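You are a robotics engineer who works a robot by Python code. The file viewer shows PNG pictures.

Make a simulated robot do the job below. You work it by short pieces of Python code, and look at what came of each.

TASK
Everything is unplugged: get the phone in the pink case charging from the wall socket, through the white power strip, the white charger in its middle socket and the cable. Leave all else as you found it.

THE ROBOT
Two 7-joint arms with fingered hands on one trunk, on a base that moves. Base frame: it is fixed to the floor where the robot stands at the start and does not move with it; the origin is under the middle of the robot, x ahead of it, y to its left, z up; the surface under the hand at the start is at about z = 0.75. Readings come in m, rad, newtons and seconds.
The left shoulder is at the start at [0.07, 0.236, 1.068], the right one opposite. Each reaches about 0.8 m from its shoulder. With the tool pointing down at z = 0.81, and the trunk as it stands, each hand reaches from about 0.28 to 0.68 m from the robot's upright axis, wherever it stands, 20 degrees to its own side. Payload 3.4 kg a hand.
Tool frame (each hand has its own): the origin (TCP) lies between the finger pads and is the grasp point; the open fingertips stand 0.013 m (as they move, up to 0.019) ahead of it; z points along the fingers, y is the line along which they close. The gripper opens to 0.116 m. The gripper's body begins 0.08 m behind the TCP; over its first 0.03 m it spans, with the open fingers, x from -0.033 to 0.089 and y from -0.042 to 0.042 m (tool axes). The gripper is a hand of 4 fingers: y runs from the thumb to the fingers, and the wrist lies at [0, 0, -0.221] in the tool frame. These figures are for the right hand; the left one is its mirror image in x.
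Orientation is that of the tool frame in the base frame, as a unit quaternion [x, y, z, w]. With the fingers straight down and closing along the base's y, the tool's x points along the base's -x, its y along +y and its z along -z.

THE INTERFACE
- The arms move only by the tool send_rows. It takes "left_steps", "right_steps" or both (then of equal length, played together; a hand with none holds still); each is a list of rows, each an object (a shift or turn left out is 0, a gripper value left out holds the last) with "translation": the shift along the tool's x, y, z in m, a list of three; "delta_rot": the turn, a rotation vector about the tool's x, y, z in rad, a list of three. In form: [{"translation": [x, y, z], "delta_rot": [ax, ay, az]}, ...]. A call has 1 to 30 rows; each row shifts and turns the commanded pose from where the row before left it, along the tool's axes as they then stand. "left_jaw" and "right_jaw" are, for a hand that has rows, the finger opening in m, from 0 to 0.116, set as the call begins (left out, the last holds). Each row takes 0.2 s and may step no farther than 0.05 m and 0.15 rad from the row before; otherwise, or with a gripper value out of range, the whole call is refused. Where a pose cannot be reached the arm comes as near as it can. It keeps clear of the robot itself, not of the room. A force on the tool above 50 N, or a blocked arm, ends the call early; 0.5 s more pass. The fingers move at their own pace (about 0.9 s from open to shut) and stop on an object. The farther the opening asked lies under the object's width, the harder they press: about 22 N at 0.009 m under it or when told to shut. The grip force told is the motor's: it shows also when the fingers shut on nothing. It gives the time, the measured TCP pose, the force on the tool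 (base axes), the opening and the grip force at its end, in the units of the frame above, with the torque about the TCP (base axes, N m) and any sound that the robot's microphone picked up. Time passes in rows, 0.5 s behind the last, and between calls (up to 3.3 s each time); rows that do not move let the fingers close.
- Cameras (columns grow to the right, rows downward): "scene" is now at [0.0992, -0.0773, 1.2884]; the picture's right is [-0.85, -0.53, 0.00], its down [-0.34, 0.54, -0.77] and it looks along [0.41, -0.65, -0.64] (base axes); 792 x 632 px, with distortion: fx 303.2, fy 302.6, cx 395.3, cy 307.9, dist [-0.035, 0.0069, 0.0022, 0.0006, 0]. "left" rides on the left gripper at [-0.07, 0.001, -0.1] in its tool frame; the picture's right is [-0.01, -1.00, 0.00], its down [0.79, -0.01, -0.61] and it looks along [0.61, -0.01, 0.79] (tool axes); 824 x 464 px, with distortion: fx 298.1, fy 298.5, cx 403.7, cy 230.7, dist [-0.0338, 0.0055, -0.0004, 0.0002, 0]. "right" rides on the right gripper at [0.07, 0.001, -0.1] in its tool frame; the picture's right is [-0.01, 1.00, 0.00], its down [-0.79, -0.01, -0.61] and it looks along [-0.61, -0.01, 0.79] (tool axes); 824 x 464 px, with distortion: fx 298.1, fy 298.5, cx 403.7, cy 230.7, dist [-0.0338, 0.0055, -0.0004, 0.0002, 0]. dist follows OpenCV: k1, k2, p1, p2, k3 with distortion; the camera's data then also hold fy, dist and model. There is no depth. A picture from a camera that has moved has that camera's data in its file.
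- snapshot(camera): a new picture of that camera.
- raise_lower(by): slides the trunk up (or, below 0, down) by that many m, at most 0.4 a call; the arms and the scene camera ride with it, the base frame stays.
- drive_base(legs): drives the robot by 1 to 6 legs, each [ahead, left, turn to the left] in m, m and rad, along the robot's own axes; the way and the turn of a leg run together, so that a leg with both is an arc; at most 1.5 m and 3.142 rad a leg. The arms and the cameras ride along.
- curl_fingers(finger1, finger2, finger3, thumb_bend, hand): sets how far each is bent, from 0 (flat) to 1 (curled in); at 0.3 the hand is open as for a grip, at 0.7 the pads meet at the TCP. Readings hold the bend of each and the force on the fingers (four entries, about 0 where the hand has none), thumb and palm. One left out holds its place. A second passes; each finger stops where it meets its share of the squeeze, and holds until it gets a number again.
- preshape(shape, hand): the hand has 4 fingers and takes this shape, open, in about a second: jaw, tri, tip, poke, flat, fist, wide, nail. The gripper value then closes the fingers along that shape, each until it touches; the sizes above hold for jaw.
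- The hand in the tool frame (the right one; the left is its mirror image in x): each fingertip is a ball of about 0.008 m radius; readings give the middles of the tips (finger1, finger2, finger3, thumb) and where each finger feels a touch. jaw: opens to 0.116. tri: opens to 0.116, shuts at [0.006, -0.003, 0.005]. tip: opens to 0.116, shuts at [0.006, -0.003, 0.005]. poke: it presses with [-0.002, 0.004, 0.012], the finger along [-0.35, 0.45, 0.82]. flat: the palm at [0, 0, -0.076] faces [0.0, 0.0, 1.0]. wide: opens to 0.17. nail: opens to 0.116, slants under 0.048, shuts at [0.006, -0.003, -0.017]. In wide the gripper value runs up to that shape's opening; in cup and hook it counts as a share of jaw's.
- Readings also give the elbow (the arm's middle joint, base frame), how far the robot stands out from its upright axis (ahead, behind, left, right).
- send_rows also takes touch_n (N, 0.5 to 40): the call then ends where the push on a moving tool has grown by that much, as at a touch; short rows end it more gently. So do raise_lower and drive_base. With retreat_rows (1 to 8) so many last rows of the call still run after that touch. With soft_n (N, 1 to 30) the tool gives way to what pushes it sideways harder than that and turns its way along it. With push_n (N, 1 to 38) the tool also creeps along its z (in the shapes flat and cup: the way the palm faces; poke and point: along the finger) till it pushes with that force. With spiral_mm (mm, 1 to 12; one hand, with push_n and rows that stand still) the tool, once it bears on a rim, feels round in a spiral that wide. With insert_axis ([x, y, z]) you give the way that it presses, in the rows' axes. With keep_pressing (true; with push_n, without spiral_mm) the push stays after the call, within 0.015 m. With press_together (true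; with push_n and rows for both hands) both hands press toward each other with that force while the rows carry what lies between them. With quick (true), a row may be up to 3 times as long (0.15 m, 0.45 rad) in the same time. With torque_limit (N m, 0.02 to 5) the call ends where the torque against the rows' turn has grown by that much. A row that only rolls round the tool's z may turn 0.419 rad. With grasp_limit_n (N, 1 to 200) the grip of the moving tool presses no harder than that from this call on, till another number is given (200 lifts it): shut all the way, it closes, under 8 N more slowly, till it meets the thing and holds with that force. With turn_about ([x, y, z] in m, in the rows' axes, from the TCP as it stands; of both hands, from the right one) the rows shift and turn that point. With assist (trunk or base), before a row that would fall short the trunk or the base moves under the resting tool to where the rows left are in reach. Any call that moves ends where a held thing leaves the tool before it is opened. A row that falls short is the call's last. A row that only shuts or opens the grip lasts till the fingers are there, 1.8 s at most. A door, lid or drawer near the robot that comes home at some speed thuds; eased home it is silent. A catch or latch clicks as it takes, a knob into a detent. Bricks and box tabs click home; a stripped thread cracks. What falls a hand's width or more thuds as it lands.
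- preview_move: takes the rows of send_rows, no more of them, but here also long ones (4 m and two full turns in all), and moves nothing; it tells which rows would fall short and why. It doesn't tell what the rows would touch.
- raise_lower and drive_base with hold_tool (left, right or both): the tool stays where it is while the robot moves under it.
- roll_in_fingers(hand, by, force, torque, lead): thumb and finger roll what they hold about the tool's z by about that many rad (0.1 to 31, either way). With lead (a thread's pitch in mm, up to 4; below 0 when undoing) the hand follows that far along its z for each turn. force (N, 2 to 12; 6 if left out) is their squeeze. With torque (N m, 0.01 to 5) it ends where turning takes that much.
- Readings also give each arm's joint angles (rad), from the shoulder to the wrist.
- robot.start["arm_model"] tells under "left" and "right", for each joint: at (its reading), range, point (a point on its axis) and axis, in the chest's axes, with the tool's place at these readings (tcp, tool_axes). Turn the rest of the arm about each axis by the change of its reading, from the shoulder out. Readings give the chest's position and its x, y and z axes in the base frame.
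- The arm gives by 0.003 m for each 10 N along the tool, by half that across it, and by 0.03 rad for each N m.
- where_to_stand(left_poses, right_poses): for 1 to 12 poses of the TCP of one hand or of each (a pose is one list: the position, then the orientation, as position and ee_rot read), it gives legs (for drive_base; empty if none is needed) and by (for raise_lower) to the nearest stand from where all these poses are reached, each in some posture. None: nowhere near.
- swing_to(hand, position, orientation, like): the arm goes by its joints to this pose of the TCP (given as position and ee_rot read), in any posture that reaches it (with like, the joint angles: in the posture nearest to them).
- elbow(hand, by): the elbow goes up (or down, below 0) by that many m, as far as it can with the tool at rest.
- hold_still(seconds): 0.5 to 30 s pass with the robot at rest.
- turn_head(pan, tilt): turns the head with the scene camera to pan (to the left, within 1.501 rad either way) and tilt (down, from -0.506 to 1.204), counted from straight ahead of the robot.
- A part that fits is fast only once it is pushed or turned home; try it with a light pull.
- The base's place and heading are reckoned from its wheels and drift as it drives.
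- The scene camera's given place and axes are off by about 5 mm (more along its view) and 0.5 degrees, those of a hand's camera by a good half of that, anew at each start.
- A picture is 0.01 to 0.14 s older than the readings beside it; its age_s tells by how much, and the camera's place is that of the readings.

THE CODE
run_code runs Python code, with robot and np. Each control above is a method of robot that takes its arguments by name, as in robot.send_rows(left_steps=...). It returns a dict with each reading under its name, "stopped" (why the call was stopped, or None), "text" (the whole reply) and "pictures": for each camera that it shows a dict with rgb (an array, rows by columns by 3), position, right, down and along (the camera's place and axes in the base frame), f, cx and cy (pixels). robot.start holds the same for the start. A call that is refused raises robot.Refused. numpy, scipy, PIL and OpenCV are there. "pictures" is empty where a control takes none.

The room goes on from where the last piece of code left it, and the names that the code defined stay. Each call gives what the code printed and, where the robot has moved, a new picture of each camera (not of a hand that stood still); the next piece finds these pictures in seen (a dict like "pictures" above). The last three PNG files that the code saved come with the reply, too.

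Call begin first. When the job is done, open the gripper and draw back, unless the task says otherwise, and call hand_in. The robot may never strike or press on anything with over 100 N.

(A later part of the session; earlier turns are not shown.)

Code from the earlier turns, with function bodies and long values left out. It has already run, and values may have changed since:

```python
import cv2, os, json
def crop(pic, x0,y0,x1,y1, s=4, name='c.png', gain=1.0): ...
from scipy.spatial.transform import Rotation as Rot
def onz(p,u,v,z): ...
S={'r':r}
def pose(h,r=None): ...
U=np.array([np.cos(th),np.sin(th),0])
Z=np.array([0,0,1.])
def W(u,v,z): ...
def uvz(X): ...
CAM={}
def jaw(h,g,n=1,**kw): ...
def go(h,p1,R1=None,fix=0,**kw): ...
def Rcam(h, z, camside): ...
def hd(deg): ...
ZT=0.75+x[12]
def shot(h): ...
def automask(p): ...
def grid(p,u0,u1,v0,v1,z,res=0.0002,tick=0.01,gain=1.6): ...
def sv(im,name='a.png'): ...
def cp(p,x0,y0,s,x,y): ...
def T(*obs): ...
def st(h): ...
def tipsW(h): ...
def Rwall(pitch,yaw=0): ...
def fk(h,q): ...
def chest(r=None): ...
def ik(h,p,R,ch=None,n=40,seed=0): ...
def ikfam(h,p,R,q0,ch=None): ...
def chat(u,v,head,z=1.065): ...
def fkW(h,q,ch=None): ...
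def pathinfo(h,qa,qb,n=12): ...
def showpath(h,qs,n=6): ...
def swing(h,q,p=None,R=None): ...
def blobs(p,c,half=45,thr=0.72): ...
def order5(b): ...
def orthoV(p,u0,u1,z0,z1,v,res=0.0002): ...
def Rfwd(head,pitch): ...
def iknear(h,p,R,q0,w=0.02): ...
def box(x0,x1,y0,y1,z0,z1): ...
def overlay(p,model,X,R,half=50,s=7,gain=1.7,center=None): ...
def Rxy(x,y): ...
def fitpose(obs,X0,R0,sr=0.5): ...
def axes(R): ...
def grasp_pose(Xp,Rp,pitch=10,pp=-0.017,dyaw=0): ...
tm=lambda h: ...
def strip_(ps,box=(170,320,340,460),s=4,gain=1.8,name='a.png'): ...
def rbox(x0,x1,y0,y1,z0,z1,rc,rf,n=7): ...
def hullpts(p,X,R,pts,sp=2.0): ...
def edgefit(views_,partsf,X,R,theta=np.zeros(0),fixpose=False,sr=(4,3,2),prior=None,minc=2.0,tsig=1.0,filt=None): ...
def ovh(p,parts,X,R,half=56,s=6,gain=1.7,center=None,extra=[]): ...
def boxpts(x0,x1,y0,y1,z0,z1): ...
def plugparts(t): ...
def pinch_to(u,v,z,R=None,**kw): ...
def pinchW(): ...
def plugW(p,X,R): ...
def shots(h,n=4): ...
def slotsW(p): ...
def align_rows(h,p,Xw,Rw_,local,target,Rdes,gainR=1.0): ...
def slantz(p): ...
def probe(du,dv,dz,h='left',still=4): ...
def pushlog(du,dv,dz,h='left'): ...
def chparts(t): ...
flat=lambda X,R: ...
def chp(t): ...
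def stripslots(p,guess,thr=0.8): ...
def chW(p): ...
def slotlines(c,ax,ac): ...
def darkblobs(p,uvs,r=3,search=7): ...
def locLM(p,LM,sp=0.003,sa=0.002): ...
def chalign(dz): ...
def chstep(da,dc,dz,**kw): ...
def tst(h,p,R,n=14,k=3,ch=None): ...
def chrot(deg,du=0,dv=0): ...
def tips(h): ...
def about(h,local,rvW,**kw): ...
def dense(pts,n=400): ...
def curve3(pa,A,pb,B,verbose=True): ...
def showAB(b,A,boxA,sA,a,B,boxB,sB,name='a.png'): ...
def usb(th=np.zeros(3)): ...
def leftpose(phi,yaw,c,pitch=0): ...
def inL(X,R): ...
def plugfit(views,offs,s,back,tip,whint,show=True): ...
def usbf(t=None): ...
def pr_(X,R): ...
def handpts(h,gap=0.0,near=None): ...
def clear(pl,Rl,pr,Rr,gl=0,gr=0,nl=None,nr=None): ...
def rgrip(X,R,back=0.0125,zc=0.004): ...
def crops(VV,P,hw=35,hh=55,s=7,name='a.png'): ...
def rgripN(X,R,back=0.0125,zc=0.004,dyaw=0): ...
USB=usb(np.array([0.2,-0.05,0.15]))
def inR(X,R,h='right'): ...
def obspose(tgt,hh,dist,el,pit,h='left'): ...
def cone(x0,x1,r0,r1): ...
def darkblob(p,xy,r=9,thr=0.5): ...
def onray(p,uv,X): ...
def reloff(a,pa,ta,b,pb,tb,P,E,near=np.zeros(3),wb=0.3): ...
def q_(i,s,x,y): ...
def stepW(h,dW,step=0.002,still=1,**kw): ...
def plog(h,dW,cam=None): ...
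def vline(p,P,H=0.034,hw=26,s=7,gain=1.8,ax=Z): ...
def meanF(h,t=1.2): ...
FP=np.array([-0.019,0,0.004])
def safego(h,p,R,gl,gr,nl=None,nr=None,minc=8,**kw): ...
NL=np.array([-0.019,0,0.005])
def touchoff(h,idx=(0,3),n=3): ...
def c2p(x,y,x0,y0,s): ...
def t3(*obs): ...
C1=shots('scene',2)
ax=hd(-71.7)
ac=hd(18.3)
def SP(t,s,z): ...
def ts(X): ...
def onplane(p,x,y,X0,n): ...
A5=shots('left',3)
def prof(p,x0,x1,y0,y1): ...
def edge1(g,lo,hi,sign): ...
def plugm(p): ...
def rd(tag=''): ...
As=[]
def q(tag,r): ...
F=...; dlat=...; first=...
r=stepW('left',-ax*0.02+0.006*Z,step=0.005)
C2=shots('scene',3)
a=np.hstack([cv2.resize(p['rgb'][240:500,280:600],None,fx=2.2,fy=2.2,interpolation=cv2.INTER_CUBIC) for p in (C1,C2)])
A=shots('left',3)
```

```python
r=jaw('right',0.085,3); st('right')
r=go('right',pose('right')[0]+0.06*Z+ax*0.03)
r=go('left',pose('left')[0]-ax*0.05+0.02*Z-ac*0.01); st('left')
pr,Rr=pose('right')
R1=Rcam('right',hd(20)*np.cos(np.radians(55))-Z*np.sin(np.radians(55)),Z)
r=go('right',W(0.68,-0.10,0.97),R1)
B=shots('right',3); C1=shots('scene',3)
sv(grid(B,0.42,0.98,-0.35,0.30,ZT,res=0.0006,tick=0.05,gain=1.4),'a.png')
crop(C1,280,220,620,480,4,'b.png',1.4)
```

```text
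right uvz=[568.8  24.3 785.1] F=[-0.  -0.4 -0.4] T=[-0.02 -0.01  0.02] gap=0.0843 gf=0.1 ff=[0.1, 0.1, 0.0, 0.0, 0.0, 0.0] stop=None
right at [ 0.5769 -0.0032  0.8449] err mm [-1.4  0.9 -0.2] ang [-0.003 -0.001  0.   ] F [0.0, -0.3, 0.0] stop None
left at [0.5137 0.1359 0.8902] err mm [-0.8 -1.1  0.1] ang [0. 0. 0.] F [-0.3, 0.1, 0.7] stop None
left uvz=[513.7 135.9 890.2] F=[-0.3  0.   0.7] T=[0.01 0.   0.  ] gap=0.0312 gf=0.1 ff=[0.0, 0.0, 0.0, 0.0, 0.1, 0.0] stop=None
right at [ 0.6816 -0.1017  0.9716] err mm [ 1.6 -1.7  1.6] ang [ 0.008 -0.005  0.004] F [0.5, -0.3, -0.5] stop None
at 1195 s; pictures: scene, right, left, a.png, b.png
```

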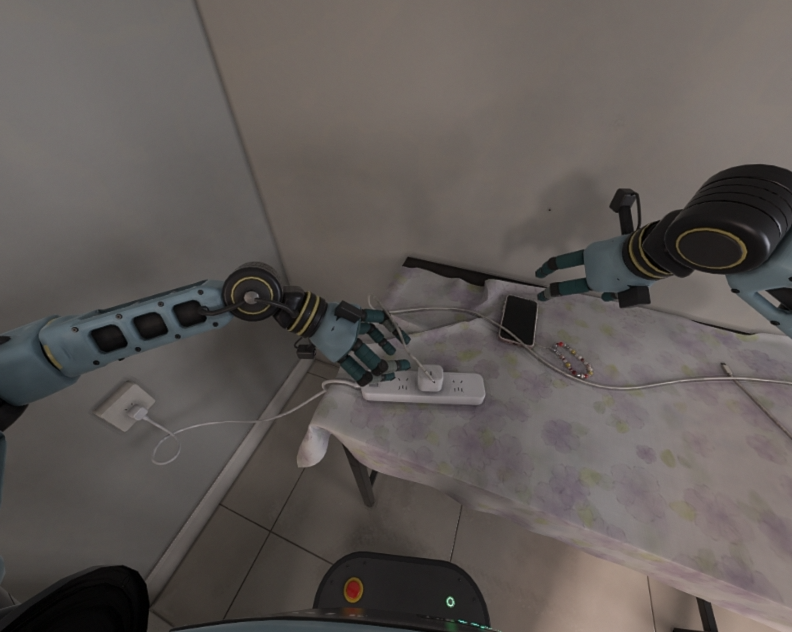

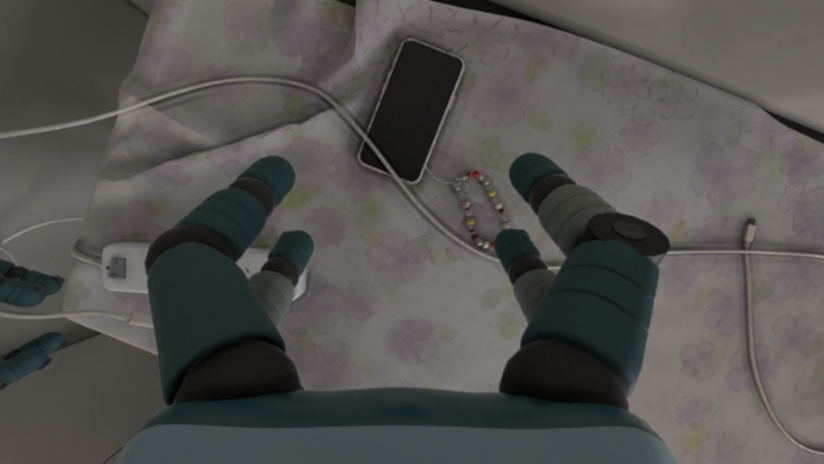

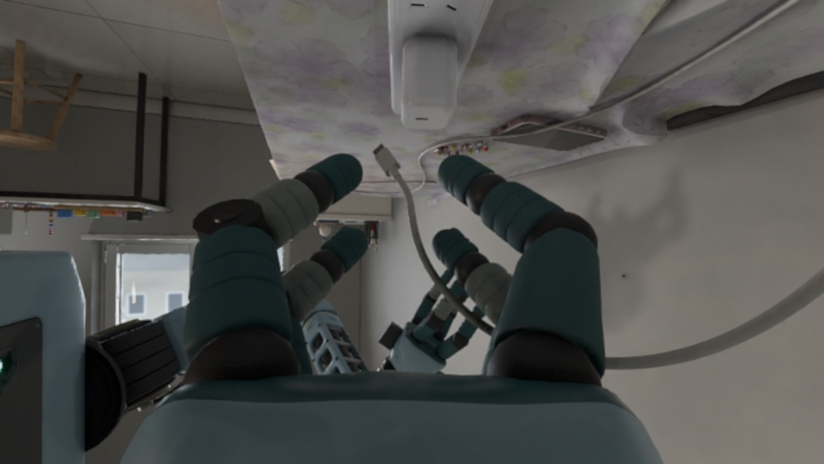

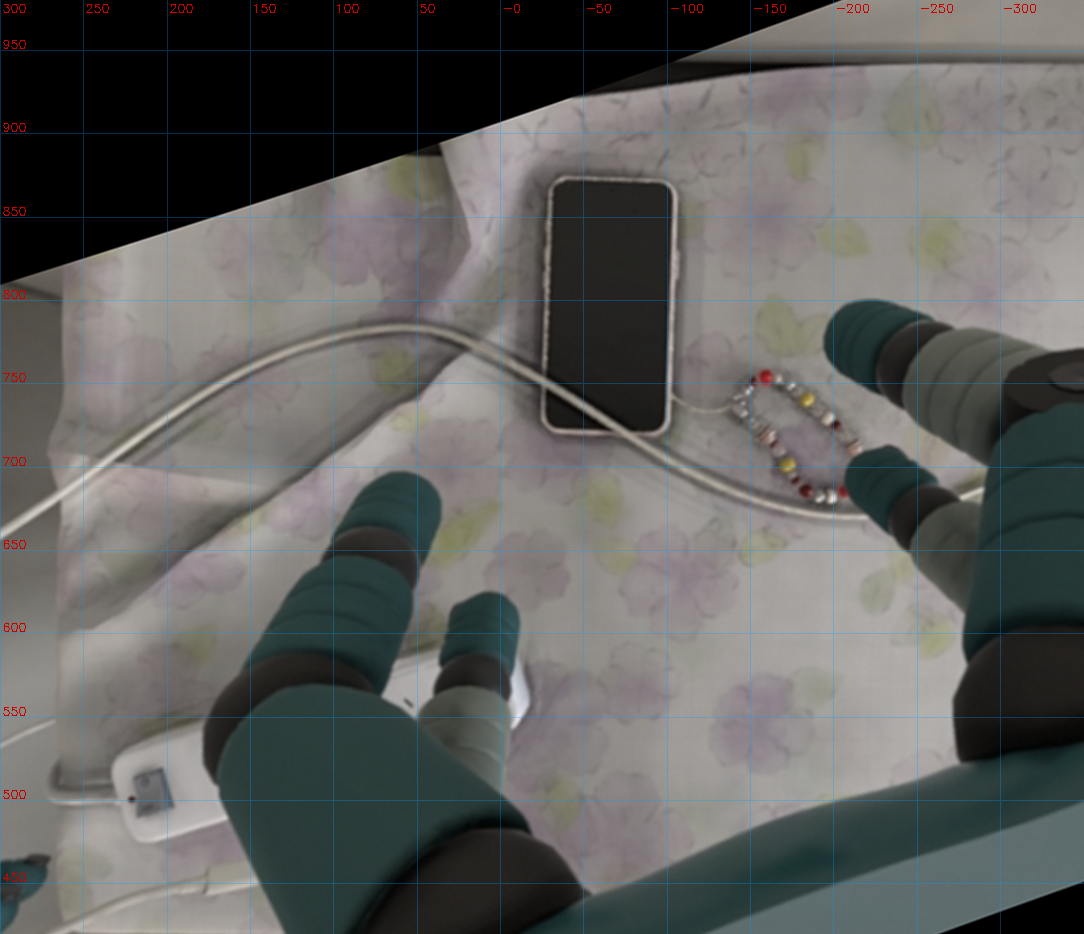

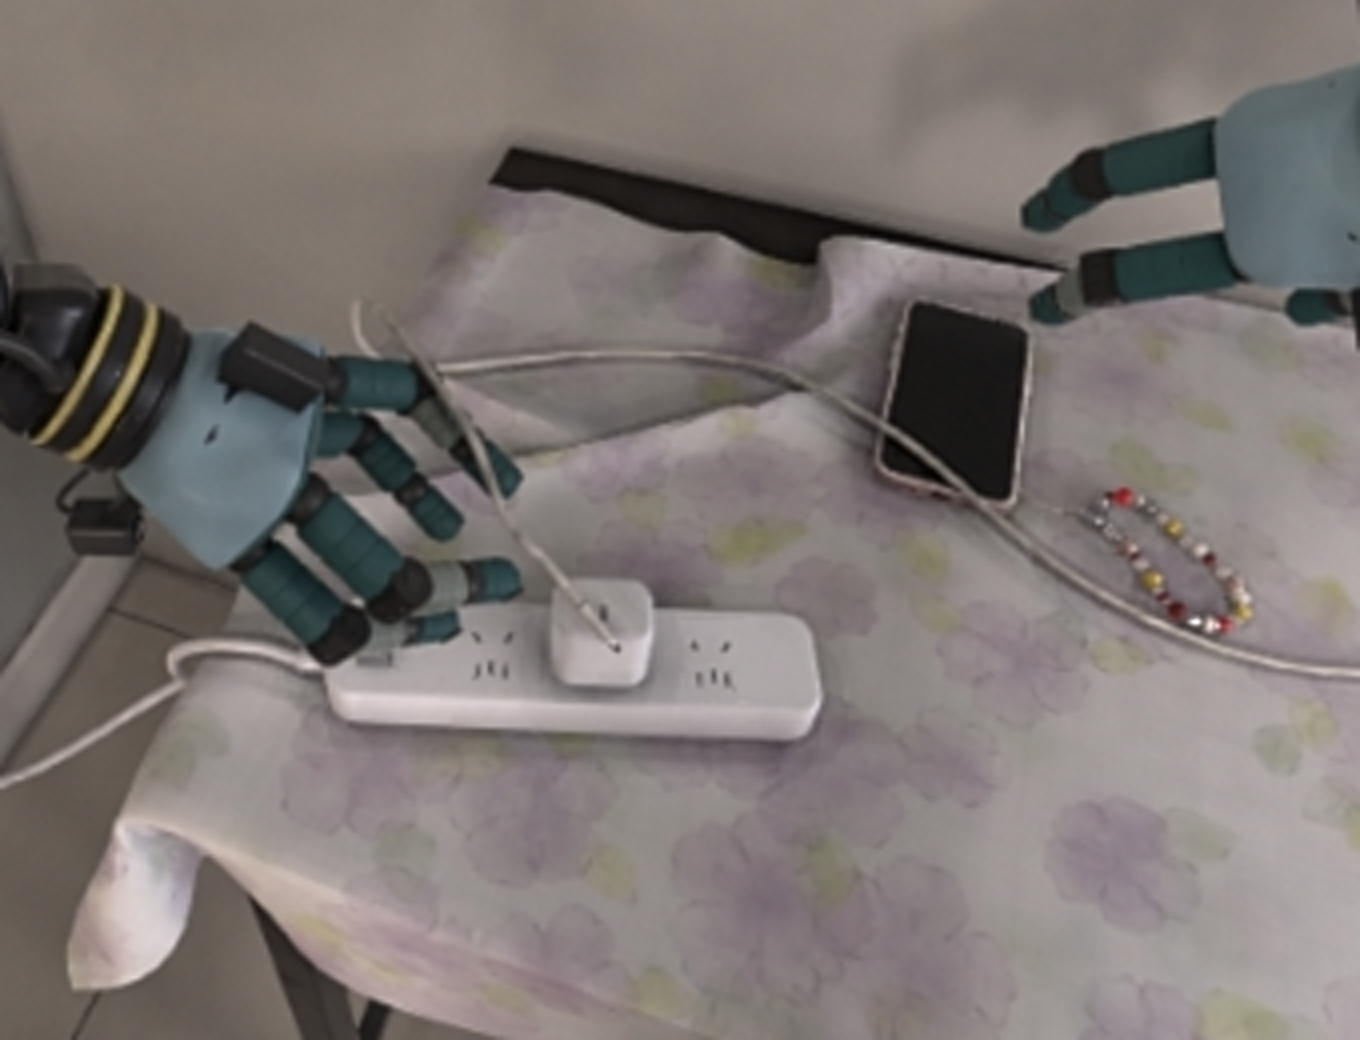

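```python
A=shots('left',8); crop(A,360,100,450,190,12,'a.png',1.8)
B=shots('right',8); crop(B,720,200,780,270,14,'b.png',1.8)
print(USB if not isinstance(USB,(list,tuple)) else [np.round(np.array([u.min(0),u.max(0)])*1000,1).tolist() for u in USB])
```

```text
[[[-18.9, -2.8, -5.6], [0.0, 2.8, 5.6]], [[0.0, -1.2, -4.1], [6.7, 1.2, 4.1]]]
at 1195 s; pictures: a.png, b.png
```

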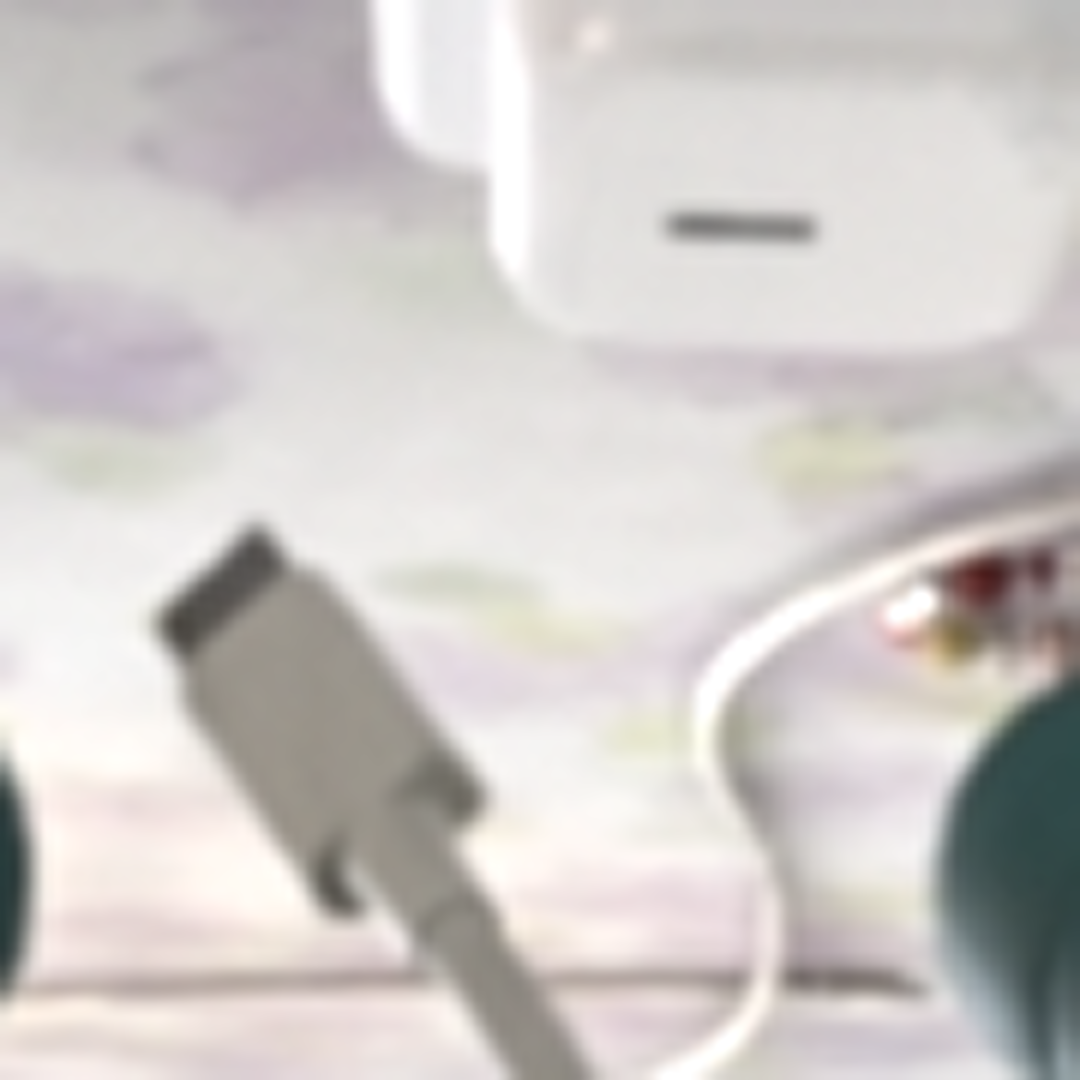

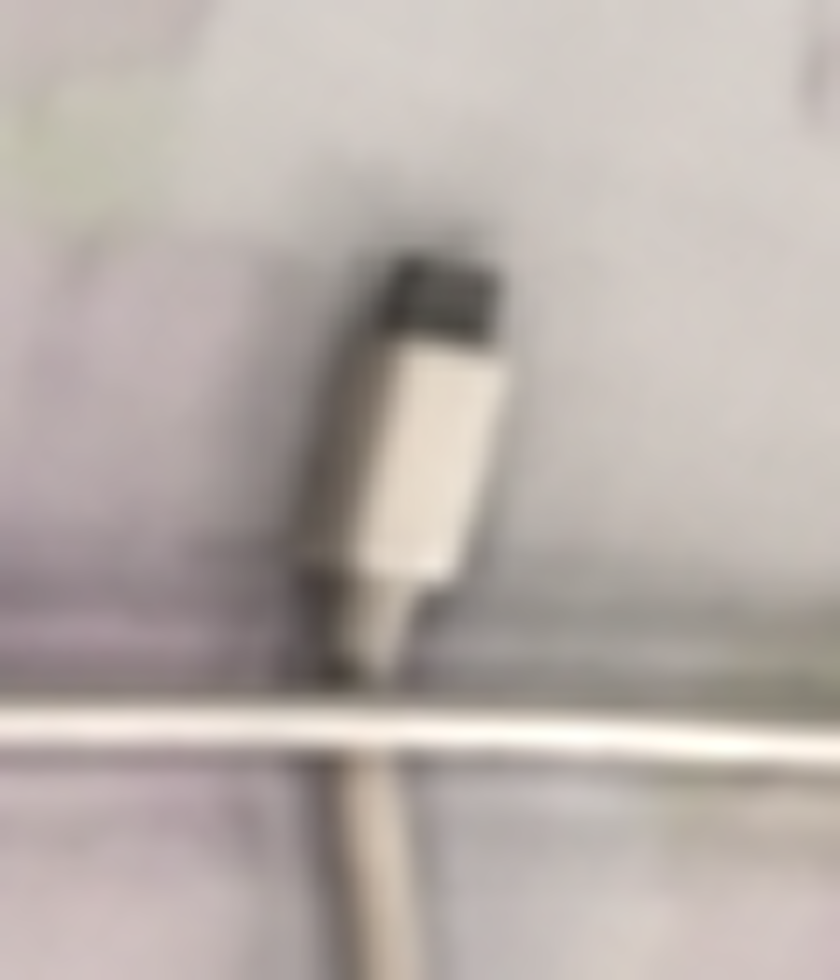

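```python
def widths(p,y,x0,x1,ch=None):
    h=p['rgb'][y-1:y+2].mean((0,2)); return h[x0:x1]
p=A5; print(ts(p['position']),np.round(uvz(p['along']),3))
m=plugm(p); print(m)
X0=SP(0.1125,0,0.83)
for nm,(x,y) in dict(mL=(m[0]-m[1]/2,m[2]+4),mR=(m[0]+m[1]/2,m[2]+4),bL=c2p(786-700,300,365,70,5),bR=c2p(918-700,300,365,70,5),bot=(m[0],m[2]+m[3]),top=(m[0],m[2]+m[4]),port=(m[0],m[2])).items():
    print(nm,ts(onplane(p,x,y,X0,ax)))
np.set_printoptions(linewidth=200)
for y in (101,103,105,107,112,130,150): print(y,np.round(p['rgb'][y,378:412].mean(1)).astype(int))
for x,y in ((667,228),(818,228)): print(ts(onz(A,*c2p(x,y,360,100,12),0.8226)))
for x,y in ((392,262),(500,268),(385,335),(490,345),(510,358),(398,343),(350,572),(455,583)): print(np.round(uvz(onz(B,*c2p(x,y,720,200,14),0.756))*1000,1))
```

```text
[ -2.5  -6.3 875.8] [ 0.317 -0.948 -0.013]
[393.54  19.57  99.98   8.74  54.21]
mL [112.5 -14.3 825.1]
mR [112.5  -6.7 824.9]
bL [112.5 -14.9 835.2]
bR [112.5  -4.7 835. ]
bot [112.5 -10.5 826.9]
top [112.5 -10.2 844.7]
port [112.5 -10.6 823.4]
101 [76 75 75 70 64 54 36 26 21 20 19 20 18 19 20 19 18 19 18 19 20 20 20 20 22 32 45 50 50 52 58 63 65 66]
103 [75 76 73 70 67 58 41 27 22 20 19 19 19 18 18 16 16 16 16 16 15 16 16 16 17 29 46 54 55 56 59 65 67 68]
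105 [76 76 75 70 68 60 42 28 24 22 22 21 21 21 19 18 17 17 17 17 18 18 17 17 19 30 49 60 62 61 63 67 68 68]
107 [78 78 76 72 68 62 41 28 26 25 25 25 24 24 23 21 21 19 19 20 21 22 22 22 22 31 51 65 67 65 67 70 70 70]
112 [81 81 79 77 73 68 66 66 64 63 63 62 62 63 61 61 60 60 59 58 59 58 58 58 58 56 54 52 53 62 72 74 75 74]
130 [ 22  23  29  52  72  76  75  74  73  74  73  73  74  74  74  73  74  73  73  73  73  73  73  73  72  72  72  72  71  72  85 106 112 111]
150 [129 127 126 125 115  86  69  67  68  70  71  72  72  73  74  75  76  74  73  73  73  73  74  74  72  71  72  70  70  67  66  81 112 125]
[121.4  -9.2 822.6]
[121.1  -0.9 822.6]
[ 813.8 -474.4  756. ]
[ 816.5 -483.3  756. ]
[ 808.  -476.2  756. ]
[ 810.3 -485.   756. ]
[ 809.9 -487.   756. ]
[ 807.8 -477.5  756. ]
[ 788.9 -481.   756. ]
[ 791.  -489.9  756. ]
at 1195 s; pictures: none, as the robot has not moved
```

```python
C1=shots('scene',6); crop(C1,395,325,455,395,14,'a.png',1.5)
tipX=t3((A,208,578,360,100,12),(C1,616,648,280,220,4)); print(ts(tipX))
topX=t3((A,400,840,360,100,12),(C1,585,608,280,220,4)); print(ts(topX))
d=(tipX-topX); d/=np.linalg.norm(d); print([d@ax,d@ac,d[2]])
```

```text
[518.1  73.3 844. ] [[np.float64(0.0), np.float64(0.0)], [np.float64(-0.0), np.float64(0.0)]]
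[115.6 -33.4 844. ]
[523.3  89.  859.9] [[np.float64(-1.7), np.float64(-1.2)], [np.float64(0.1), np.float64(-0.8)]]
[102.4 -23.6 859.9]
[np.float64(0.5768286326655098), np.float64(-0.42815827777904236), np.float64(-0.6956645870723352)]
at 1195 s; pictures: a.png
```

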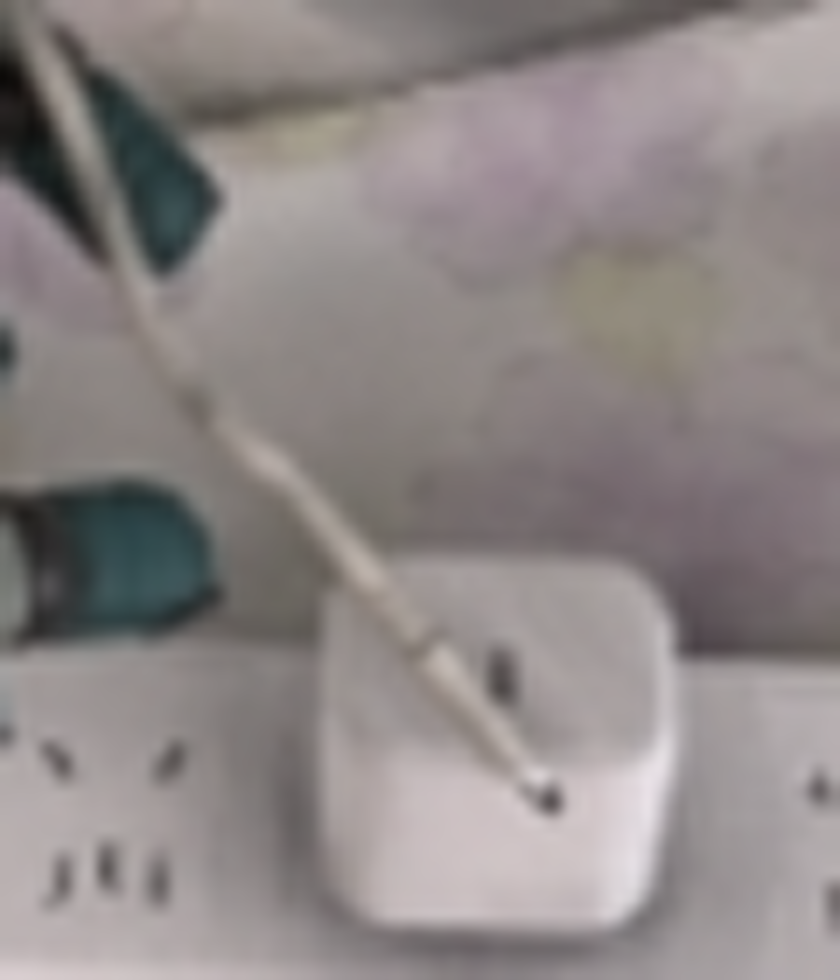

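```python
def TS(a): return ax*a[0]+ac*a[1]+Z*a[2]
dP=d.copy(); vs=tipX-C1['position']; w=vs-dP*(vs@dP); w/=np.linalg.norm(w); n=np.cross(dP,w)
if n@ax<0: n=-n
mid=tipX+(-dP)*0.016
RRg=Rcam('right',-n,-dP); PRg=mid-RRg.apply(FP)
print(ts(PRg),clear(*pose('left'),PRg,RRg,0.03,0.03)); tst('right',PRg,RRg,n=8,k=2)
jaw('right',0.035,1)
r=safego('right',PRg+n*0.09+0.04*Z,RRg,0.03,0.035)
r=safego('right',PRg+n*0.04,RRg,0.03,0.035,fix=1); print(S['r']['right_joint angles'])
A=shots('left',5); B=shots('right',5)
crops([A,B],mid,40,40,8)
```

```text
[ 98.7 -16.5 869.8] (4, [19.0, 23.0, 5.0], [19.0, -23.0, 5.0])
    [(0.47, [0.9, 0.5, -1.0, 1.4, -1.0, 1.5, -2.3], [0.48, -0.27, 0.93]), (0.2, [0.7, 0.3, -0.5, 1.4, -1.3, 1.8, -2.2], [0.45, -0.22, 0.88])]
clear (82, [19.0, -23.0, 5.0], [19.0, 26.0, 5.0])
right at [0.5923 0.0388 0.9419] err mm [ 0.8 -0.9 -1.6] ang [-0.006 -0.003 -0.001] F [0.0, -0.1, 0.9] stop None
clear (34, [19.0, -23.0, 5.0], [19.0, 26.0, 5.0])
right at [0.5578 0.0697 0.8838] err mm [ 1.1 -0.6 -1. ] ang [-0.002  0.003 -0.003] F [0.0, 0.7, 0.3] stop None
[0.897, 0.506, -0.817, 1.349, 2.112, -1.676, 0.878]
[(346, 121), (363, 161)] panel 640
at 1204 s; pictures: scene, right, a.png
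```

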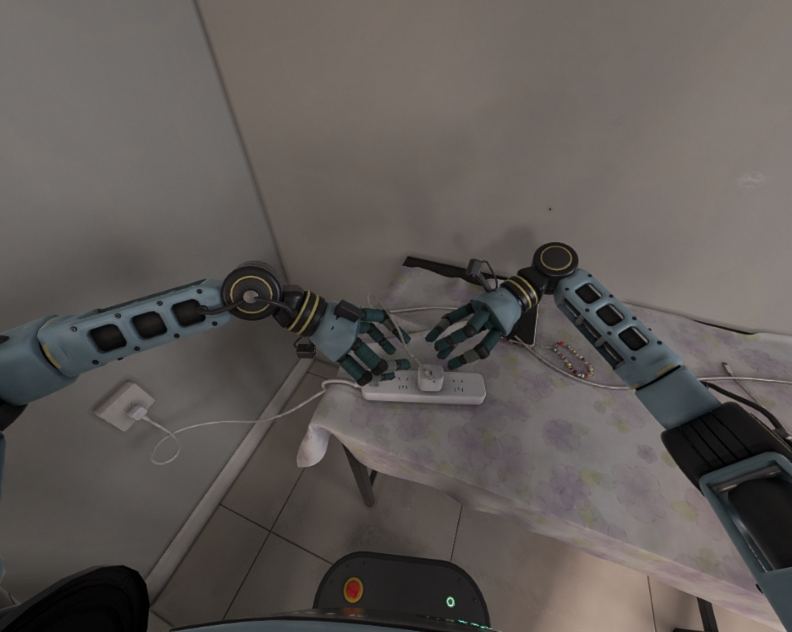

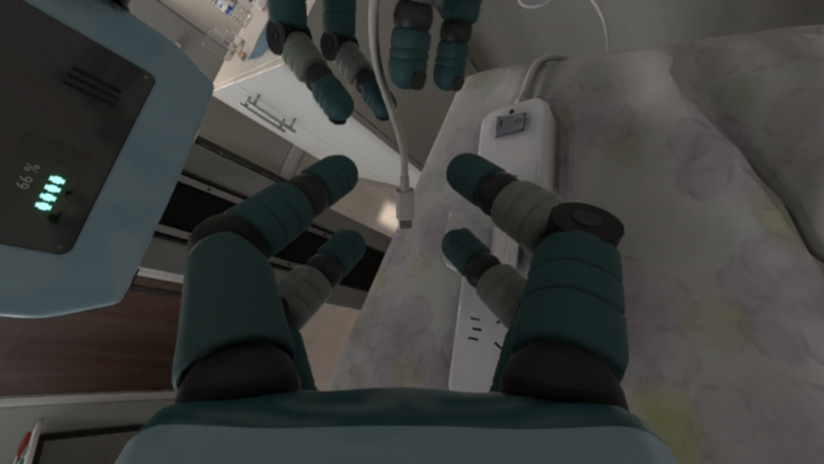

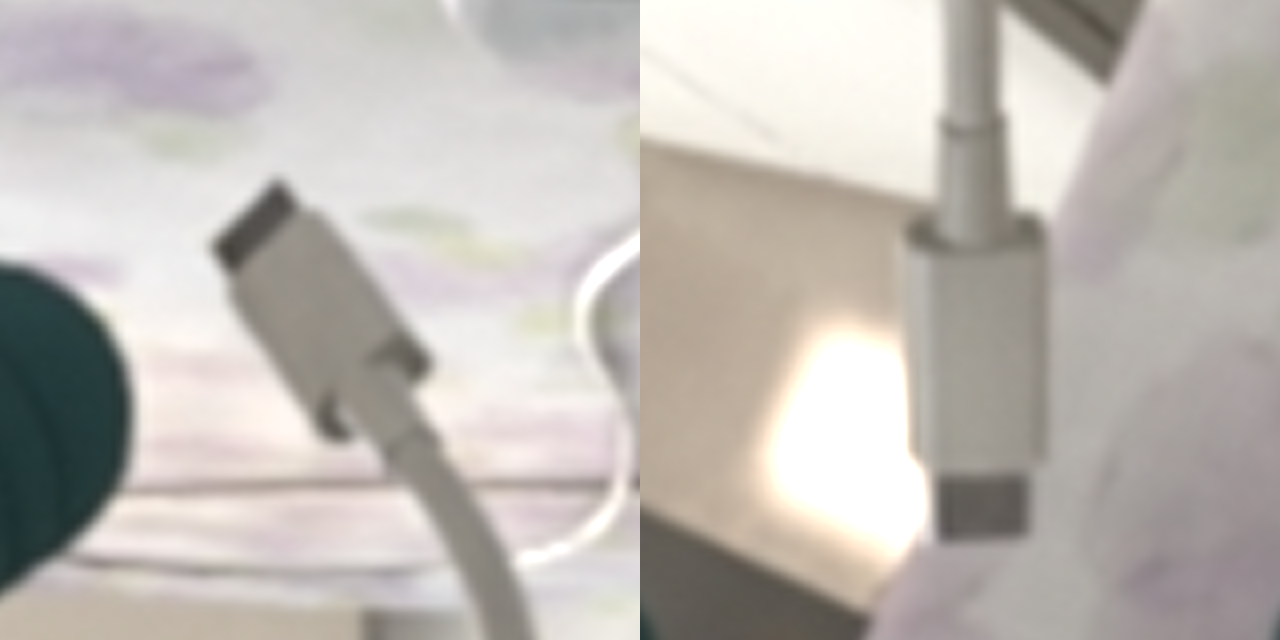

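```python
A_c1,B_c1=A,B; PRpre,RRpre=pose('right')
r=go('right',PRg+n*0.11+0.05*Z,RRg)
Rm=Rcam('right',hd(20)*np.cos(np.radians(52))-Z*np.sin(np.radians(52)),Z)
r=go('right',W(0.64,-0.15,0.94),Rm,jaw=0.06)
R3=Rcam('right',hd(0)*np.cos(np.radians(52))-Z*np.sin(np.radians(52)),Z)
c2=W(0.803,-0.483,0.755)
cp_=c2+0.125*Z+0.02*U; p3=cp_-R3.apply(CAM['right'][0]); print(uvz(p3))
r=go('right',p3+0.07*Z,R3)
B2=shots('right',5); crops([B2],c2,40,40,8)
```

```text
right at [0.6049 0.0273 0.9605] err mm [-0.6 -0.2 -0.5] ang [ 0.007 -0.005  0.009] F [-0.1, -0.2, 0.7] stop None
right at [ 0.6391 -0.1495  0.9408] err mm [-0.9  0.5  0.8] ang [0.    0.004 0.005] F [0.2, 0.0, 0.0] stop None
[ 0.8293 -0.4813  0.7554]
right at [ 0.8307 -0.4808  0.825 ] err mm [ 1.4  0.5 -0.4] ang [0.002 0.001 0.   ] F [0.4, 0.0, 0.5] stop None
[(368, 228)] panel 640
at 1213 s; pictures: scene, right, a.png
```

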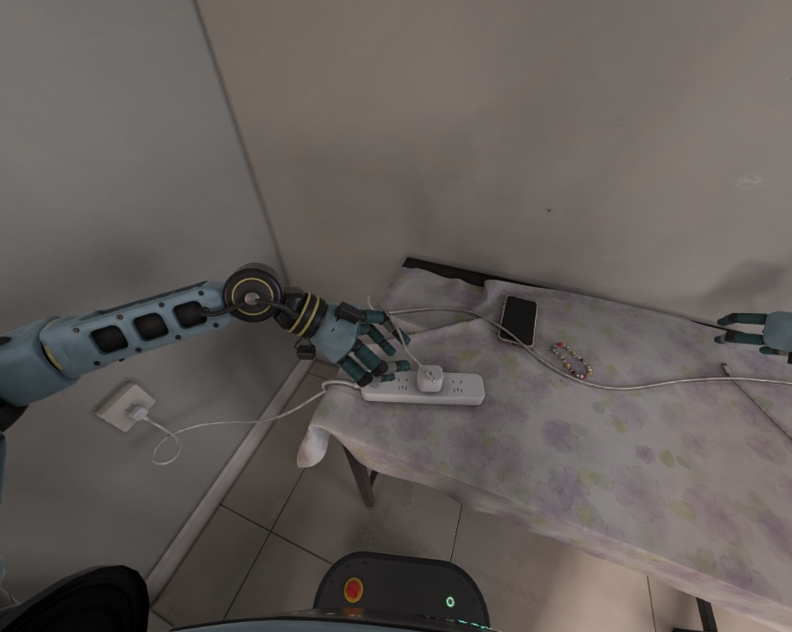

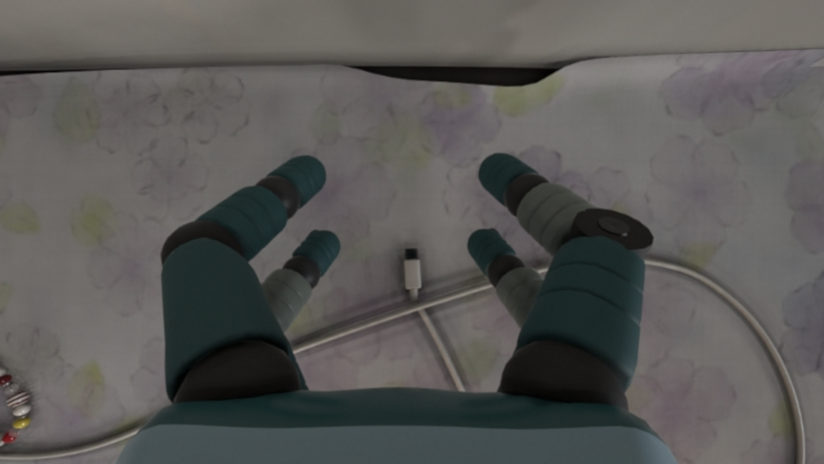

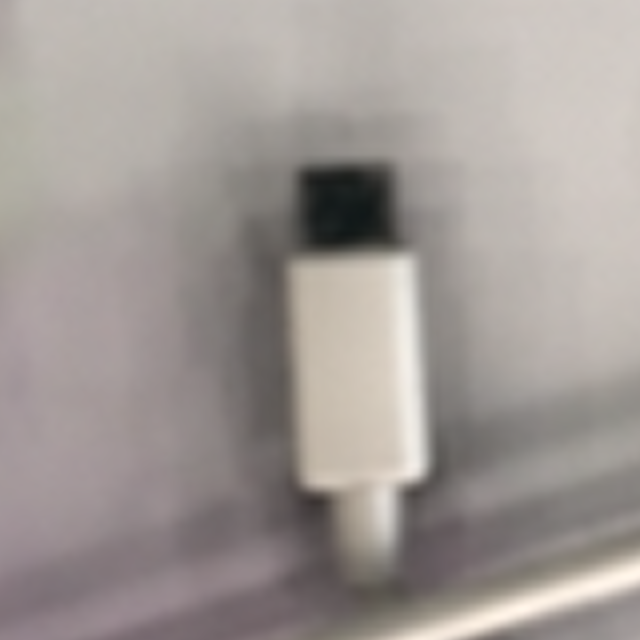

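```python
r=go('right',pose('right')[0]+0.08*Z-0.08*U)
r=go('right',W(0.64,-0.15,0.94),Rm,jaw=0.035)
r=safego('right',PRg+n*0.09+0.04*Z,RRg,0.03,0.035)
r=safego('right',PRg+n*0.028,RRg,0.03,0.035,fix=1); print(S['r']['right_joint angles'])
A=shots('left',5); B=shots('right',5)
crops([A,B],mid,40,40,8)
```

```text
right at [ 0.7501 -0.4795  0.9068] err mm [-0.6  1.2  1.8] ang [-0.001 -0.002 -0.003] F [0.1, 0.1, 1.0] stop None
right at [ 0.6403 -0.1514  0.9389] err mm [ 0.3 -1.4 -1.1] ang [-0.     0.006  0.001] F [0.4, 1.1, 0.6] stop None
clear (83, [19.0, -23.0, 5.0], [19.0, 26.0, 5.0])
right at [0.5917 0.0399 0.9442] err mm [0.2 0.2 0.7] ang [ 0.004  0.001 -0.   ] F [-0.1, -0.6, 0.2] stop None
clear (26, [19.0, -23.0, 5.0], [19.0, 26.0, 5.0])
right at [0.5497 0.0788 0.8788] err mm [ 1.4  1.2 -1.5] ang [-0.001 -0.001 -0.004] F [0.3, -0.1, -0.5] stop None
[0.855, 0.469, -0.773, 1.37, 2.054, -1.681, 0.901]
[(350, 124), (361, 174)] panel 640
at 1225 s; pictures: scene, right, a.png
```

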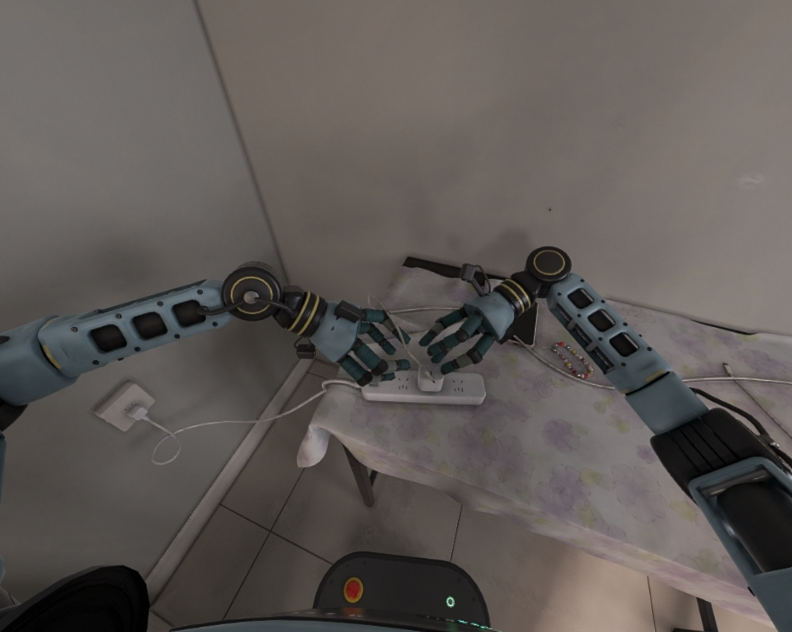

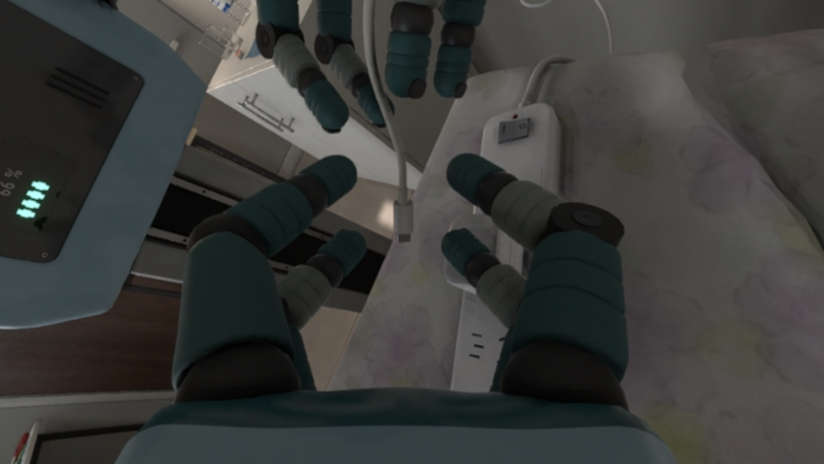

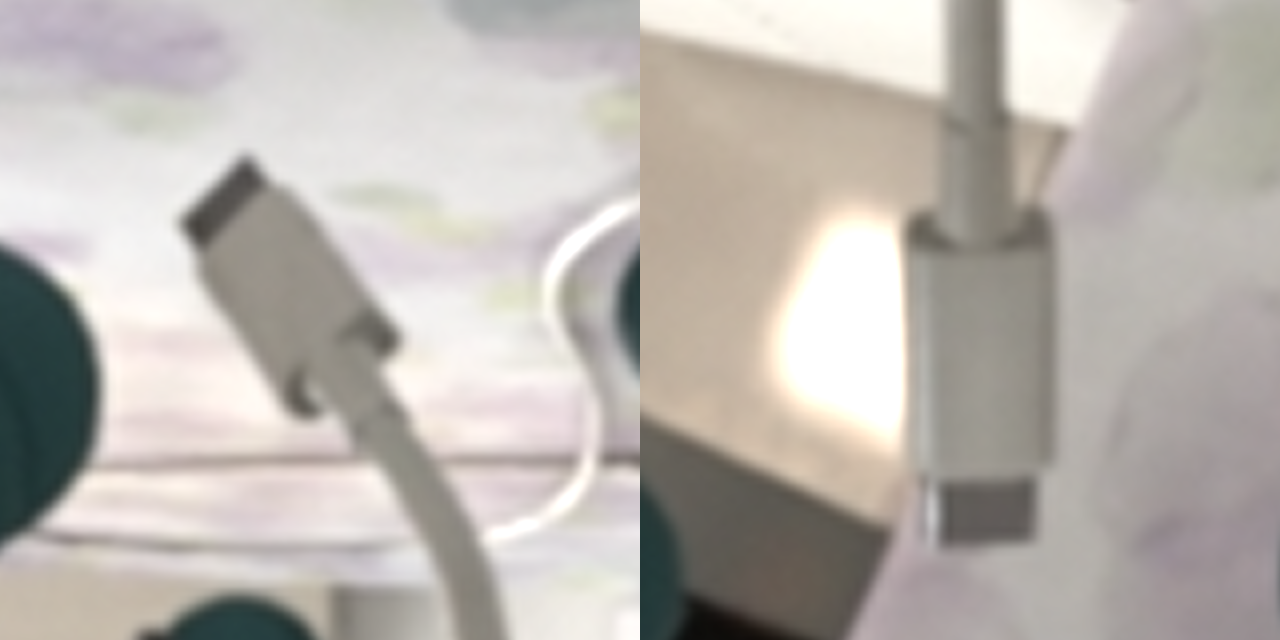

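```python
def rr(w,t,r,x0,x1,k=4):
    P=[]
    for sz,sy in ((1,1),(-1,1),(-1,-1),(1,-1)):
        for a in np.linspace(0,np.pi/2,k):
            for x in (x0,x1): P.append([x,sy*(t/2-r+r*np.sin(a)),sz*(w/2-r+r*np.cos(a))])
    return np.array(P)/1000
USB2=[rr(10.6,5.7,2.0,-18.7,0),rr(8.2,2.4,1.1,0,6.7)]
X0_=tipX-dP*0.0067; R0_=Rot.from_matrix(np.array([dP,np.cross(w,dP),w]).T)
Xb=t3((A,345,372,350,124,8),(B,980-640,232,361,174,8)); Xt=t3((A,213,187,350,124,8),(B,980-640,543,361,174,8))
d1=(Xt-Xb); print(np.linalg.norm(d1)); d1/=np.linalg.norm(d1); w1=w-d1*(w@d1); w1/=np.linalg.norm(w1)
Xp,Rp,_=edgefit([A,B],lambda t:USB2,Xt-d1*0.0067,Rot.from_matrix(np.array([d1,np.cross(w1,d1),w1]).T),sr=(3,2,1.5))
pr,Rr=pose('right'); print('in right tool: pos',np.round(Rr.inv().apply(Xp-pr)*1000,1),'axis',np.round(Rr.inv().apply(Rp.apply([1,0,0])),2),'wide',np.round(Rr.inv().apply(Rp.apply([0,0,1])),2))
sv(np.hstack([ovh(p,USB2,Xp,Rp,half=40,s=8,center=mid) for p in (A,B)]),'a.png')
```

```text
[522.4  90.  859.1] [[np.float64(1.0), np.float64(-0.9)], [np.float64(-1.5), np.float64(-0.1)]]
[516.5  71.6 841. ] [[np.float64(1.0), np.float64(-0.8)], [np.float64(-1.4), np.float64(-0.1)]]
0.026488077113300937
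edgefit n 77 med 0.13 sd mm [0.07 0.08 0.08] deg [0.86 1.38 1.45]
in right tool: pos [-31.1  -1.7  33.1] axis [-1.    0.   -0.05] wide [-0.    1.    0.09]
at 1225 s; pictures: a.png
```

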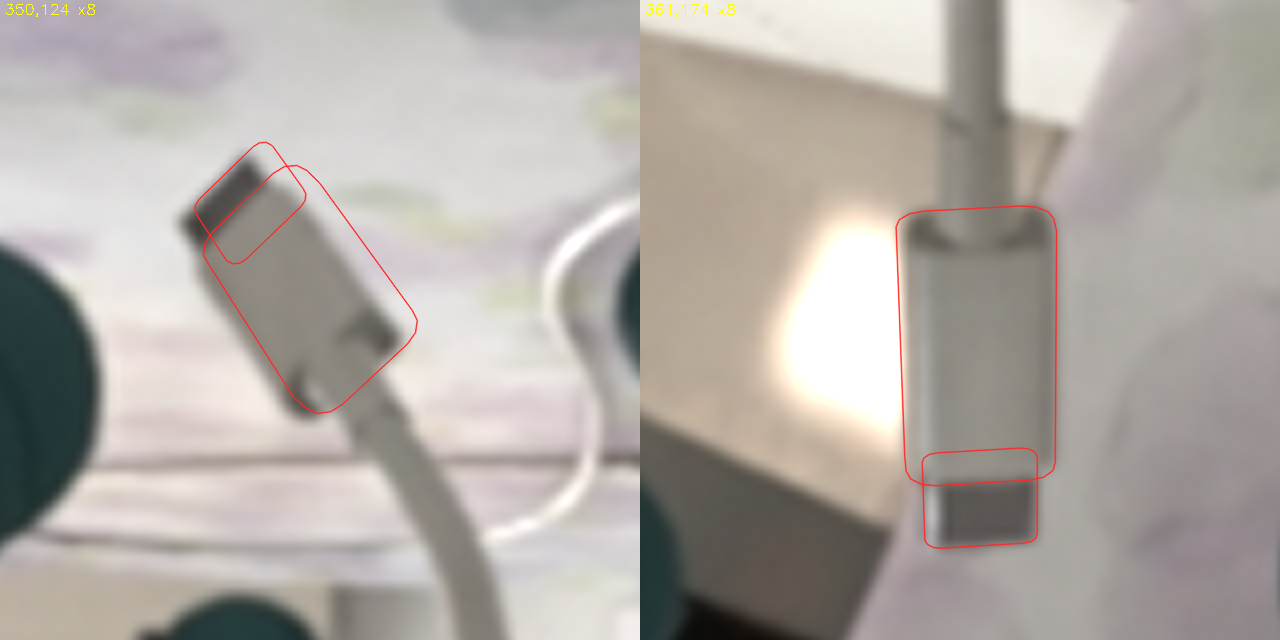

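```python
ax_p=Rp.apply([1,0,0]); w_p=Rp.apply([0,0,1]); n_p=np.cross(ax_p,w_p); n_p*=np.sign(n_p@n)
RRg=Rot.from_rotvec(0.6*(Rcam('right',-n_p,-ax_p)*Rr.inv()).as_rotvec())*Rr
gp=Xp-ax_p*0.012
PRg=gp-RRg.apply([-0.019,0,0.005])
print(clear(*pose('left'),PRg,RRg,0.03,0.022))
jaw('right',0.022,2)
r=go('right',PRg+n*0.010,RRg,step=0.008,fix=1); st('right'); st('left')
A=shots('left',4); B=shots('right',4)
Xp,Rp,_=edgefit([B],lambda t:USB2,Xp,Rp,sr=(3,2,1.5),prior=lambda X,R:np.r_[(X-Xp)*1000/1.0,(R*Rp.inv()).as_rotvec()*57/3])
pr,Rr=pose('right'); print('in right tool: pos',np.round(Rr.inv().apply(Xp-pr)*1000,1),'axis',np.round(Rr.inv().apply(Rp.apply([1,0,0])),2),'wide',np.round(Rr.inv().apply(Rp.apply([0,0,1])),2)); tips('right')
sv(np.hstack([ovh(p,USB2,Xp,Rp,half=64,s=5,center=mid) for p in (A,B)]),'a.png')
```

```text
(6, [19.0, 23.0, 5.0], [19.0, -19.0, 5.0])
right at [0.5345 0.0894 0.8722] err mm [-0.9 -0.6 -0.2] ang [-0.003 -0.001 -0.001] F [-0.5, 0.5, 0.5] stop None
right uvz=[534.5  89.4 872.2] F=[-0.6  0.4  0.5] T=[-0.    0.01  0.02] gap=0.0237 gf=0.1 ff=[0.1, 0.0, 0.1, 0.1, 0.1, 0.0] stop=None
left uvz=[514.2 137.2 889.3] F=[-0.3 -0.8  0.1] T=[ 0.02 -0.01  0.01] gap=0.0312 gf=0.0 ff=[0.0, 0.1, 0.1, 0.0, 0.1, 0.1] stop=None
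edgefit n 55 med 0.16 sd mm [0.47 0.13 0.52] deg [0.89 1.15 1.28]
in right tool: pos [-29.9   0.9  12.8] axis [-1.   -0.01 -0.01] wide [-0.01  1.    0.03]
right jaw [0.63, 0.63, 0.63, 0.62] [[19.1, 17.8, 3.2], [-19.1, 19.2, 4.1], [-19.4, -19.2, 3.8], [17.2, -18.5, 4.4]] gf 0.1 [0.1, 0.0, 0.1, 0.1, 0.1, 0.0]
at 1228 s; pictures: scene, right, a.png
```

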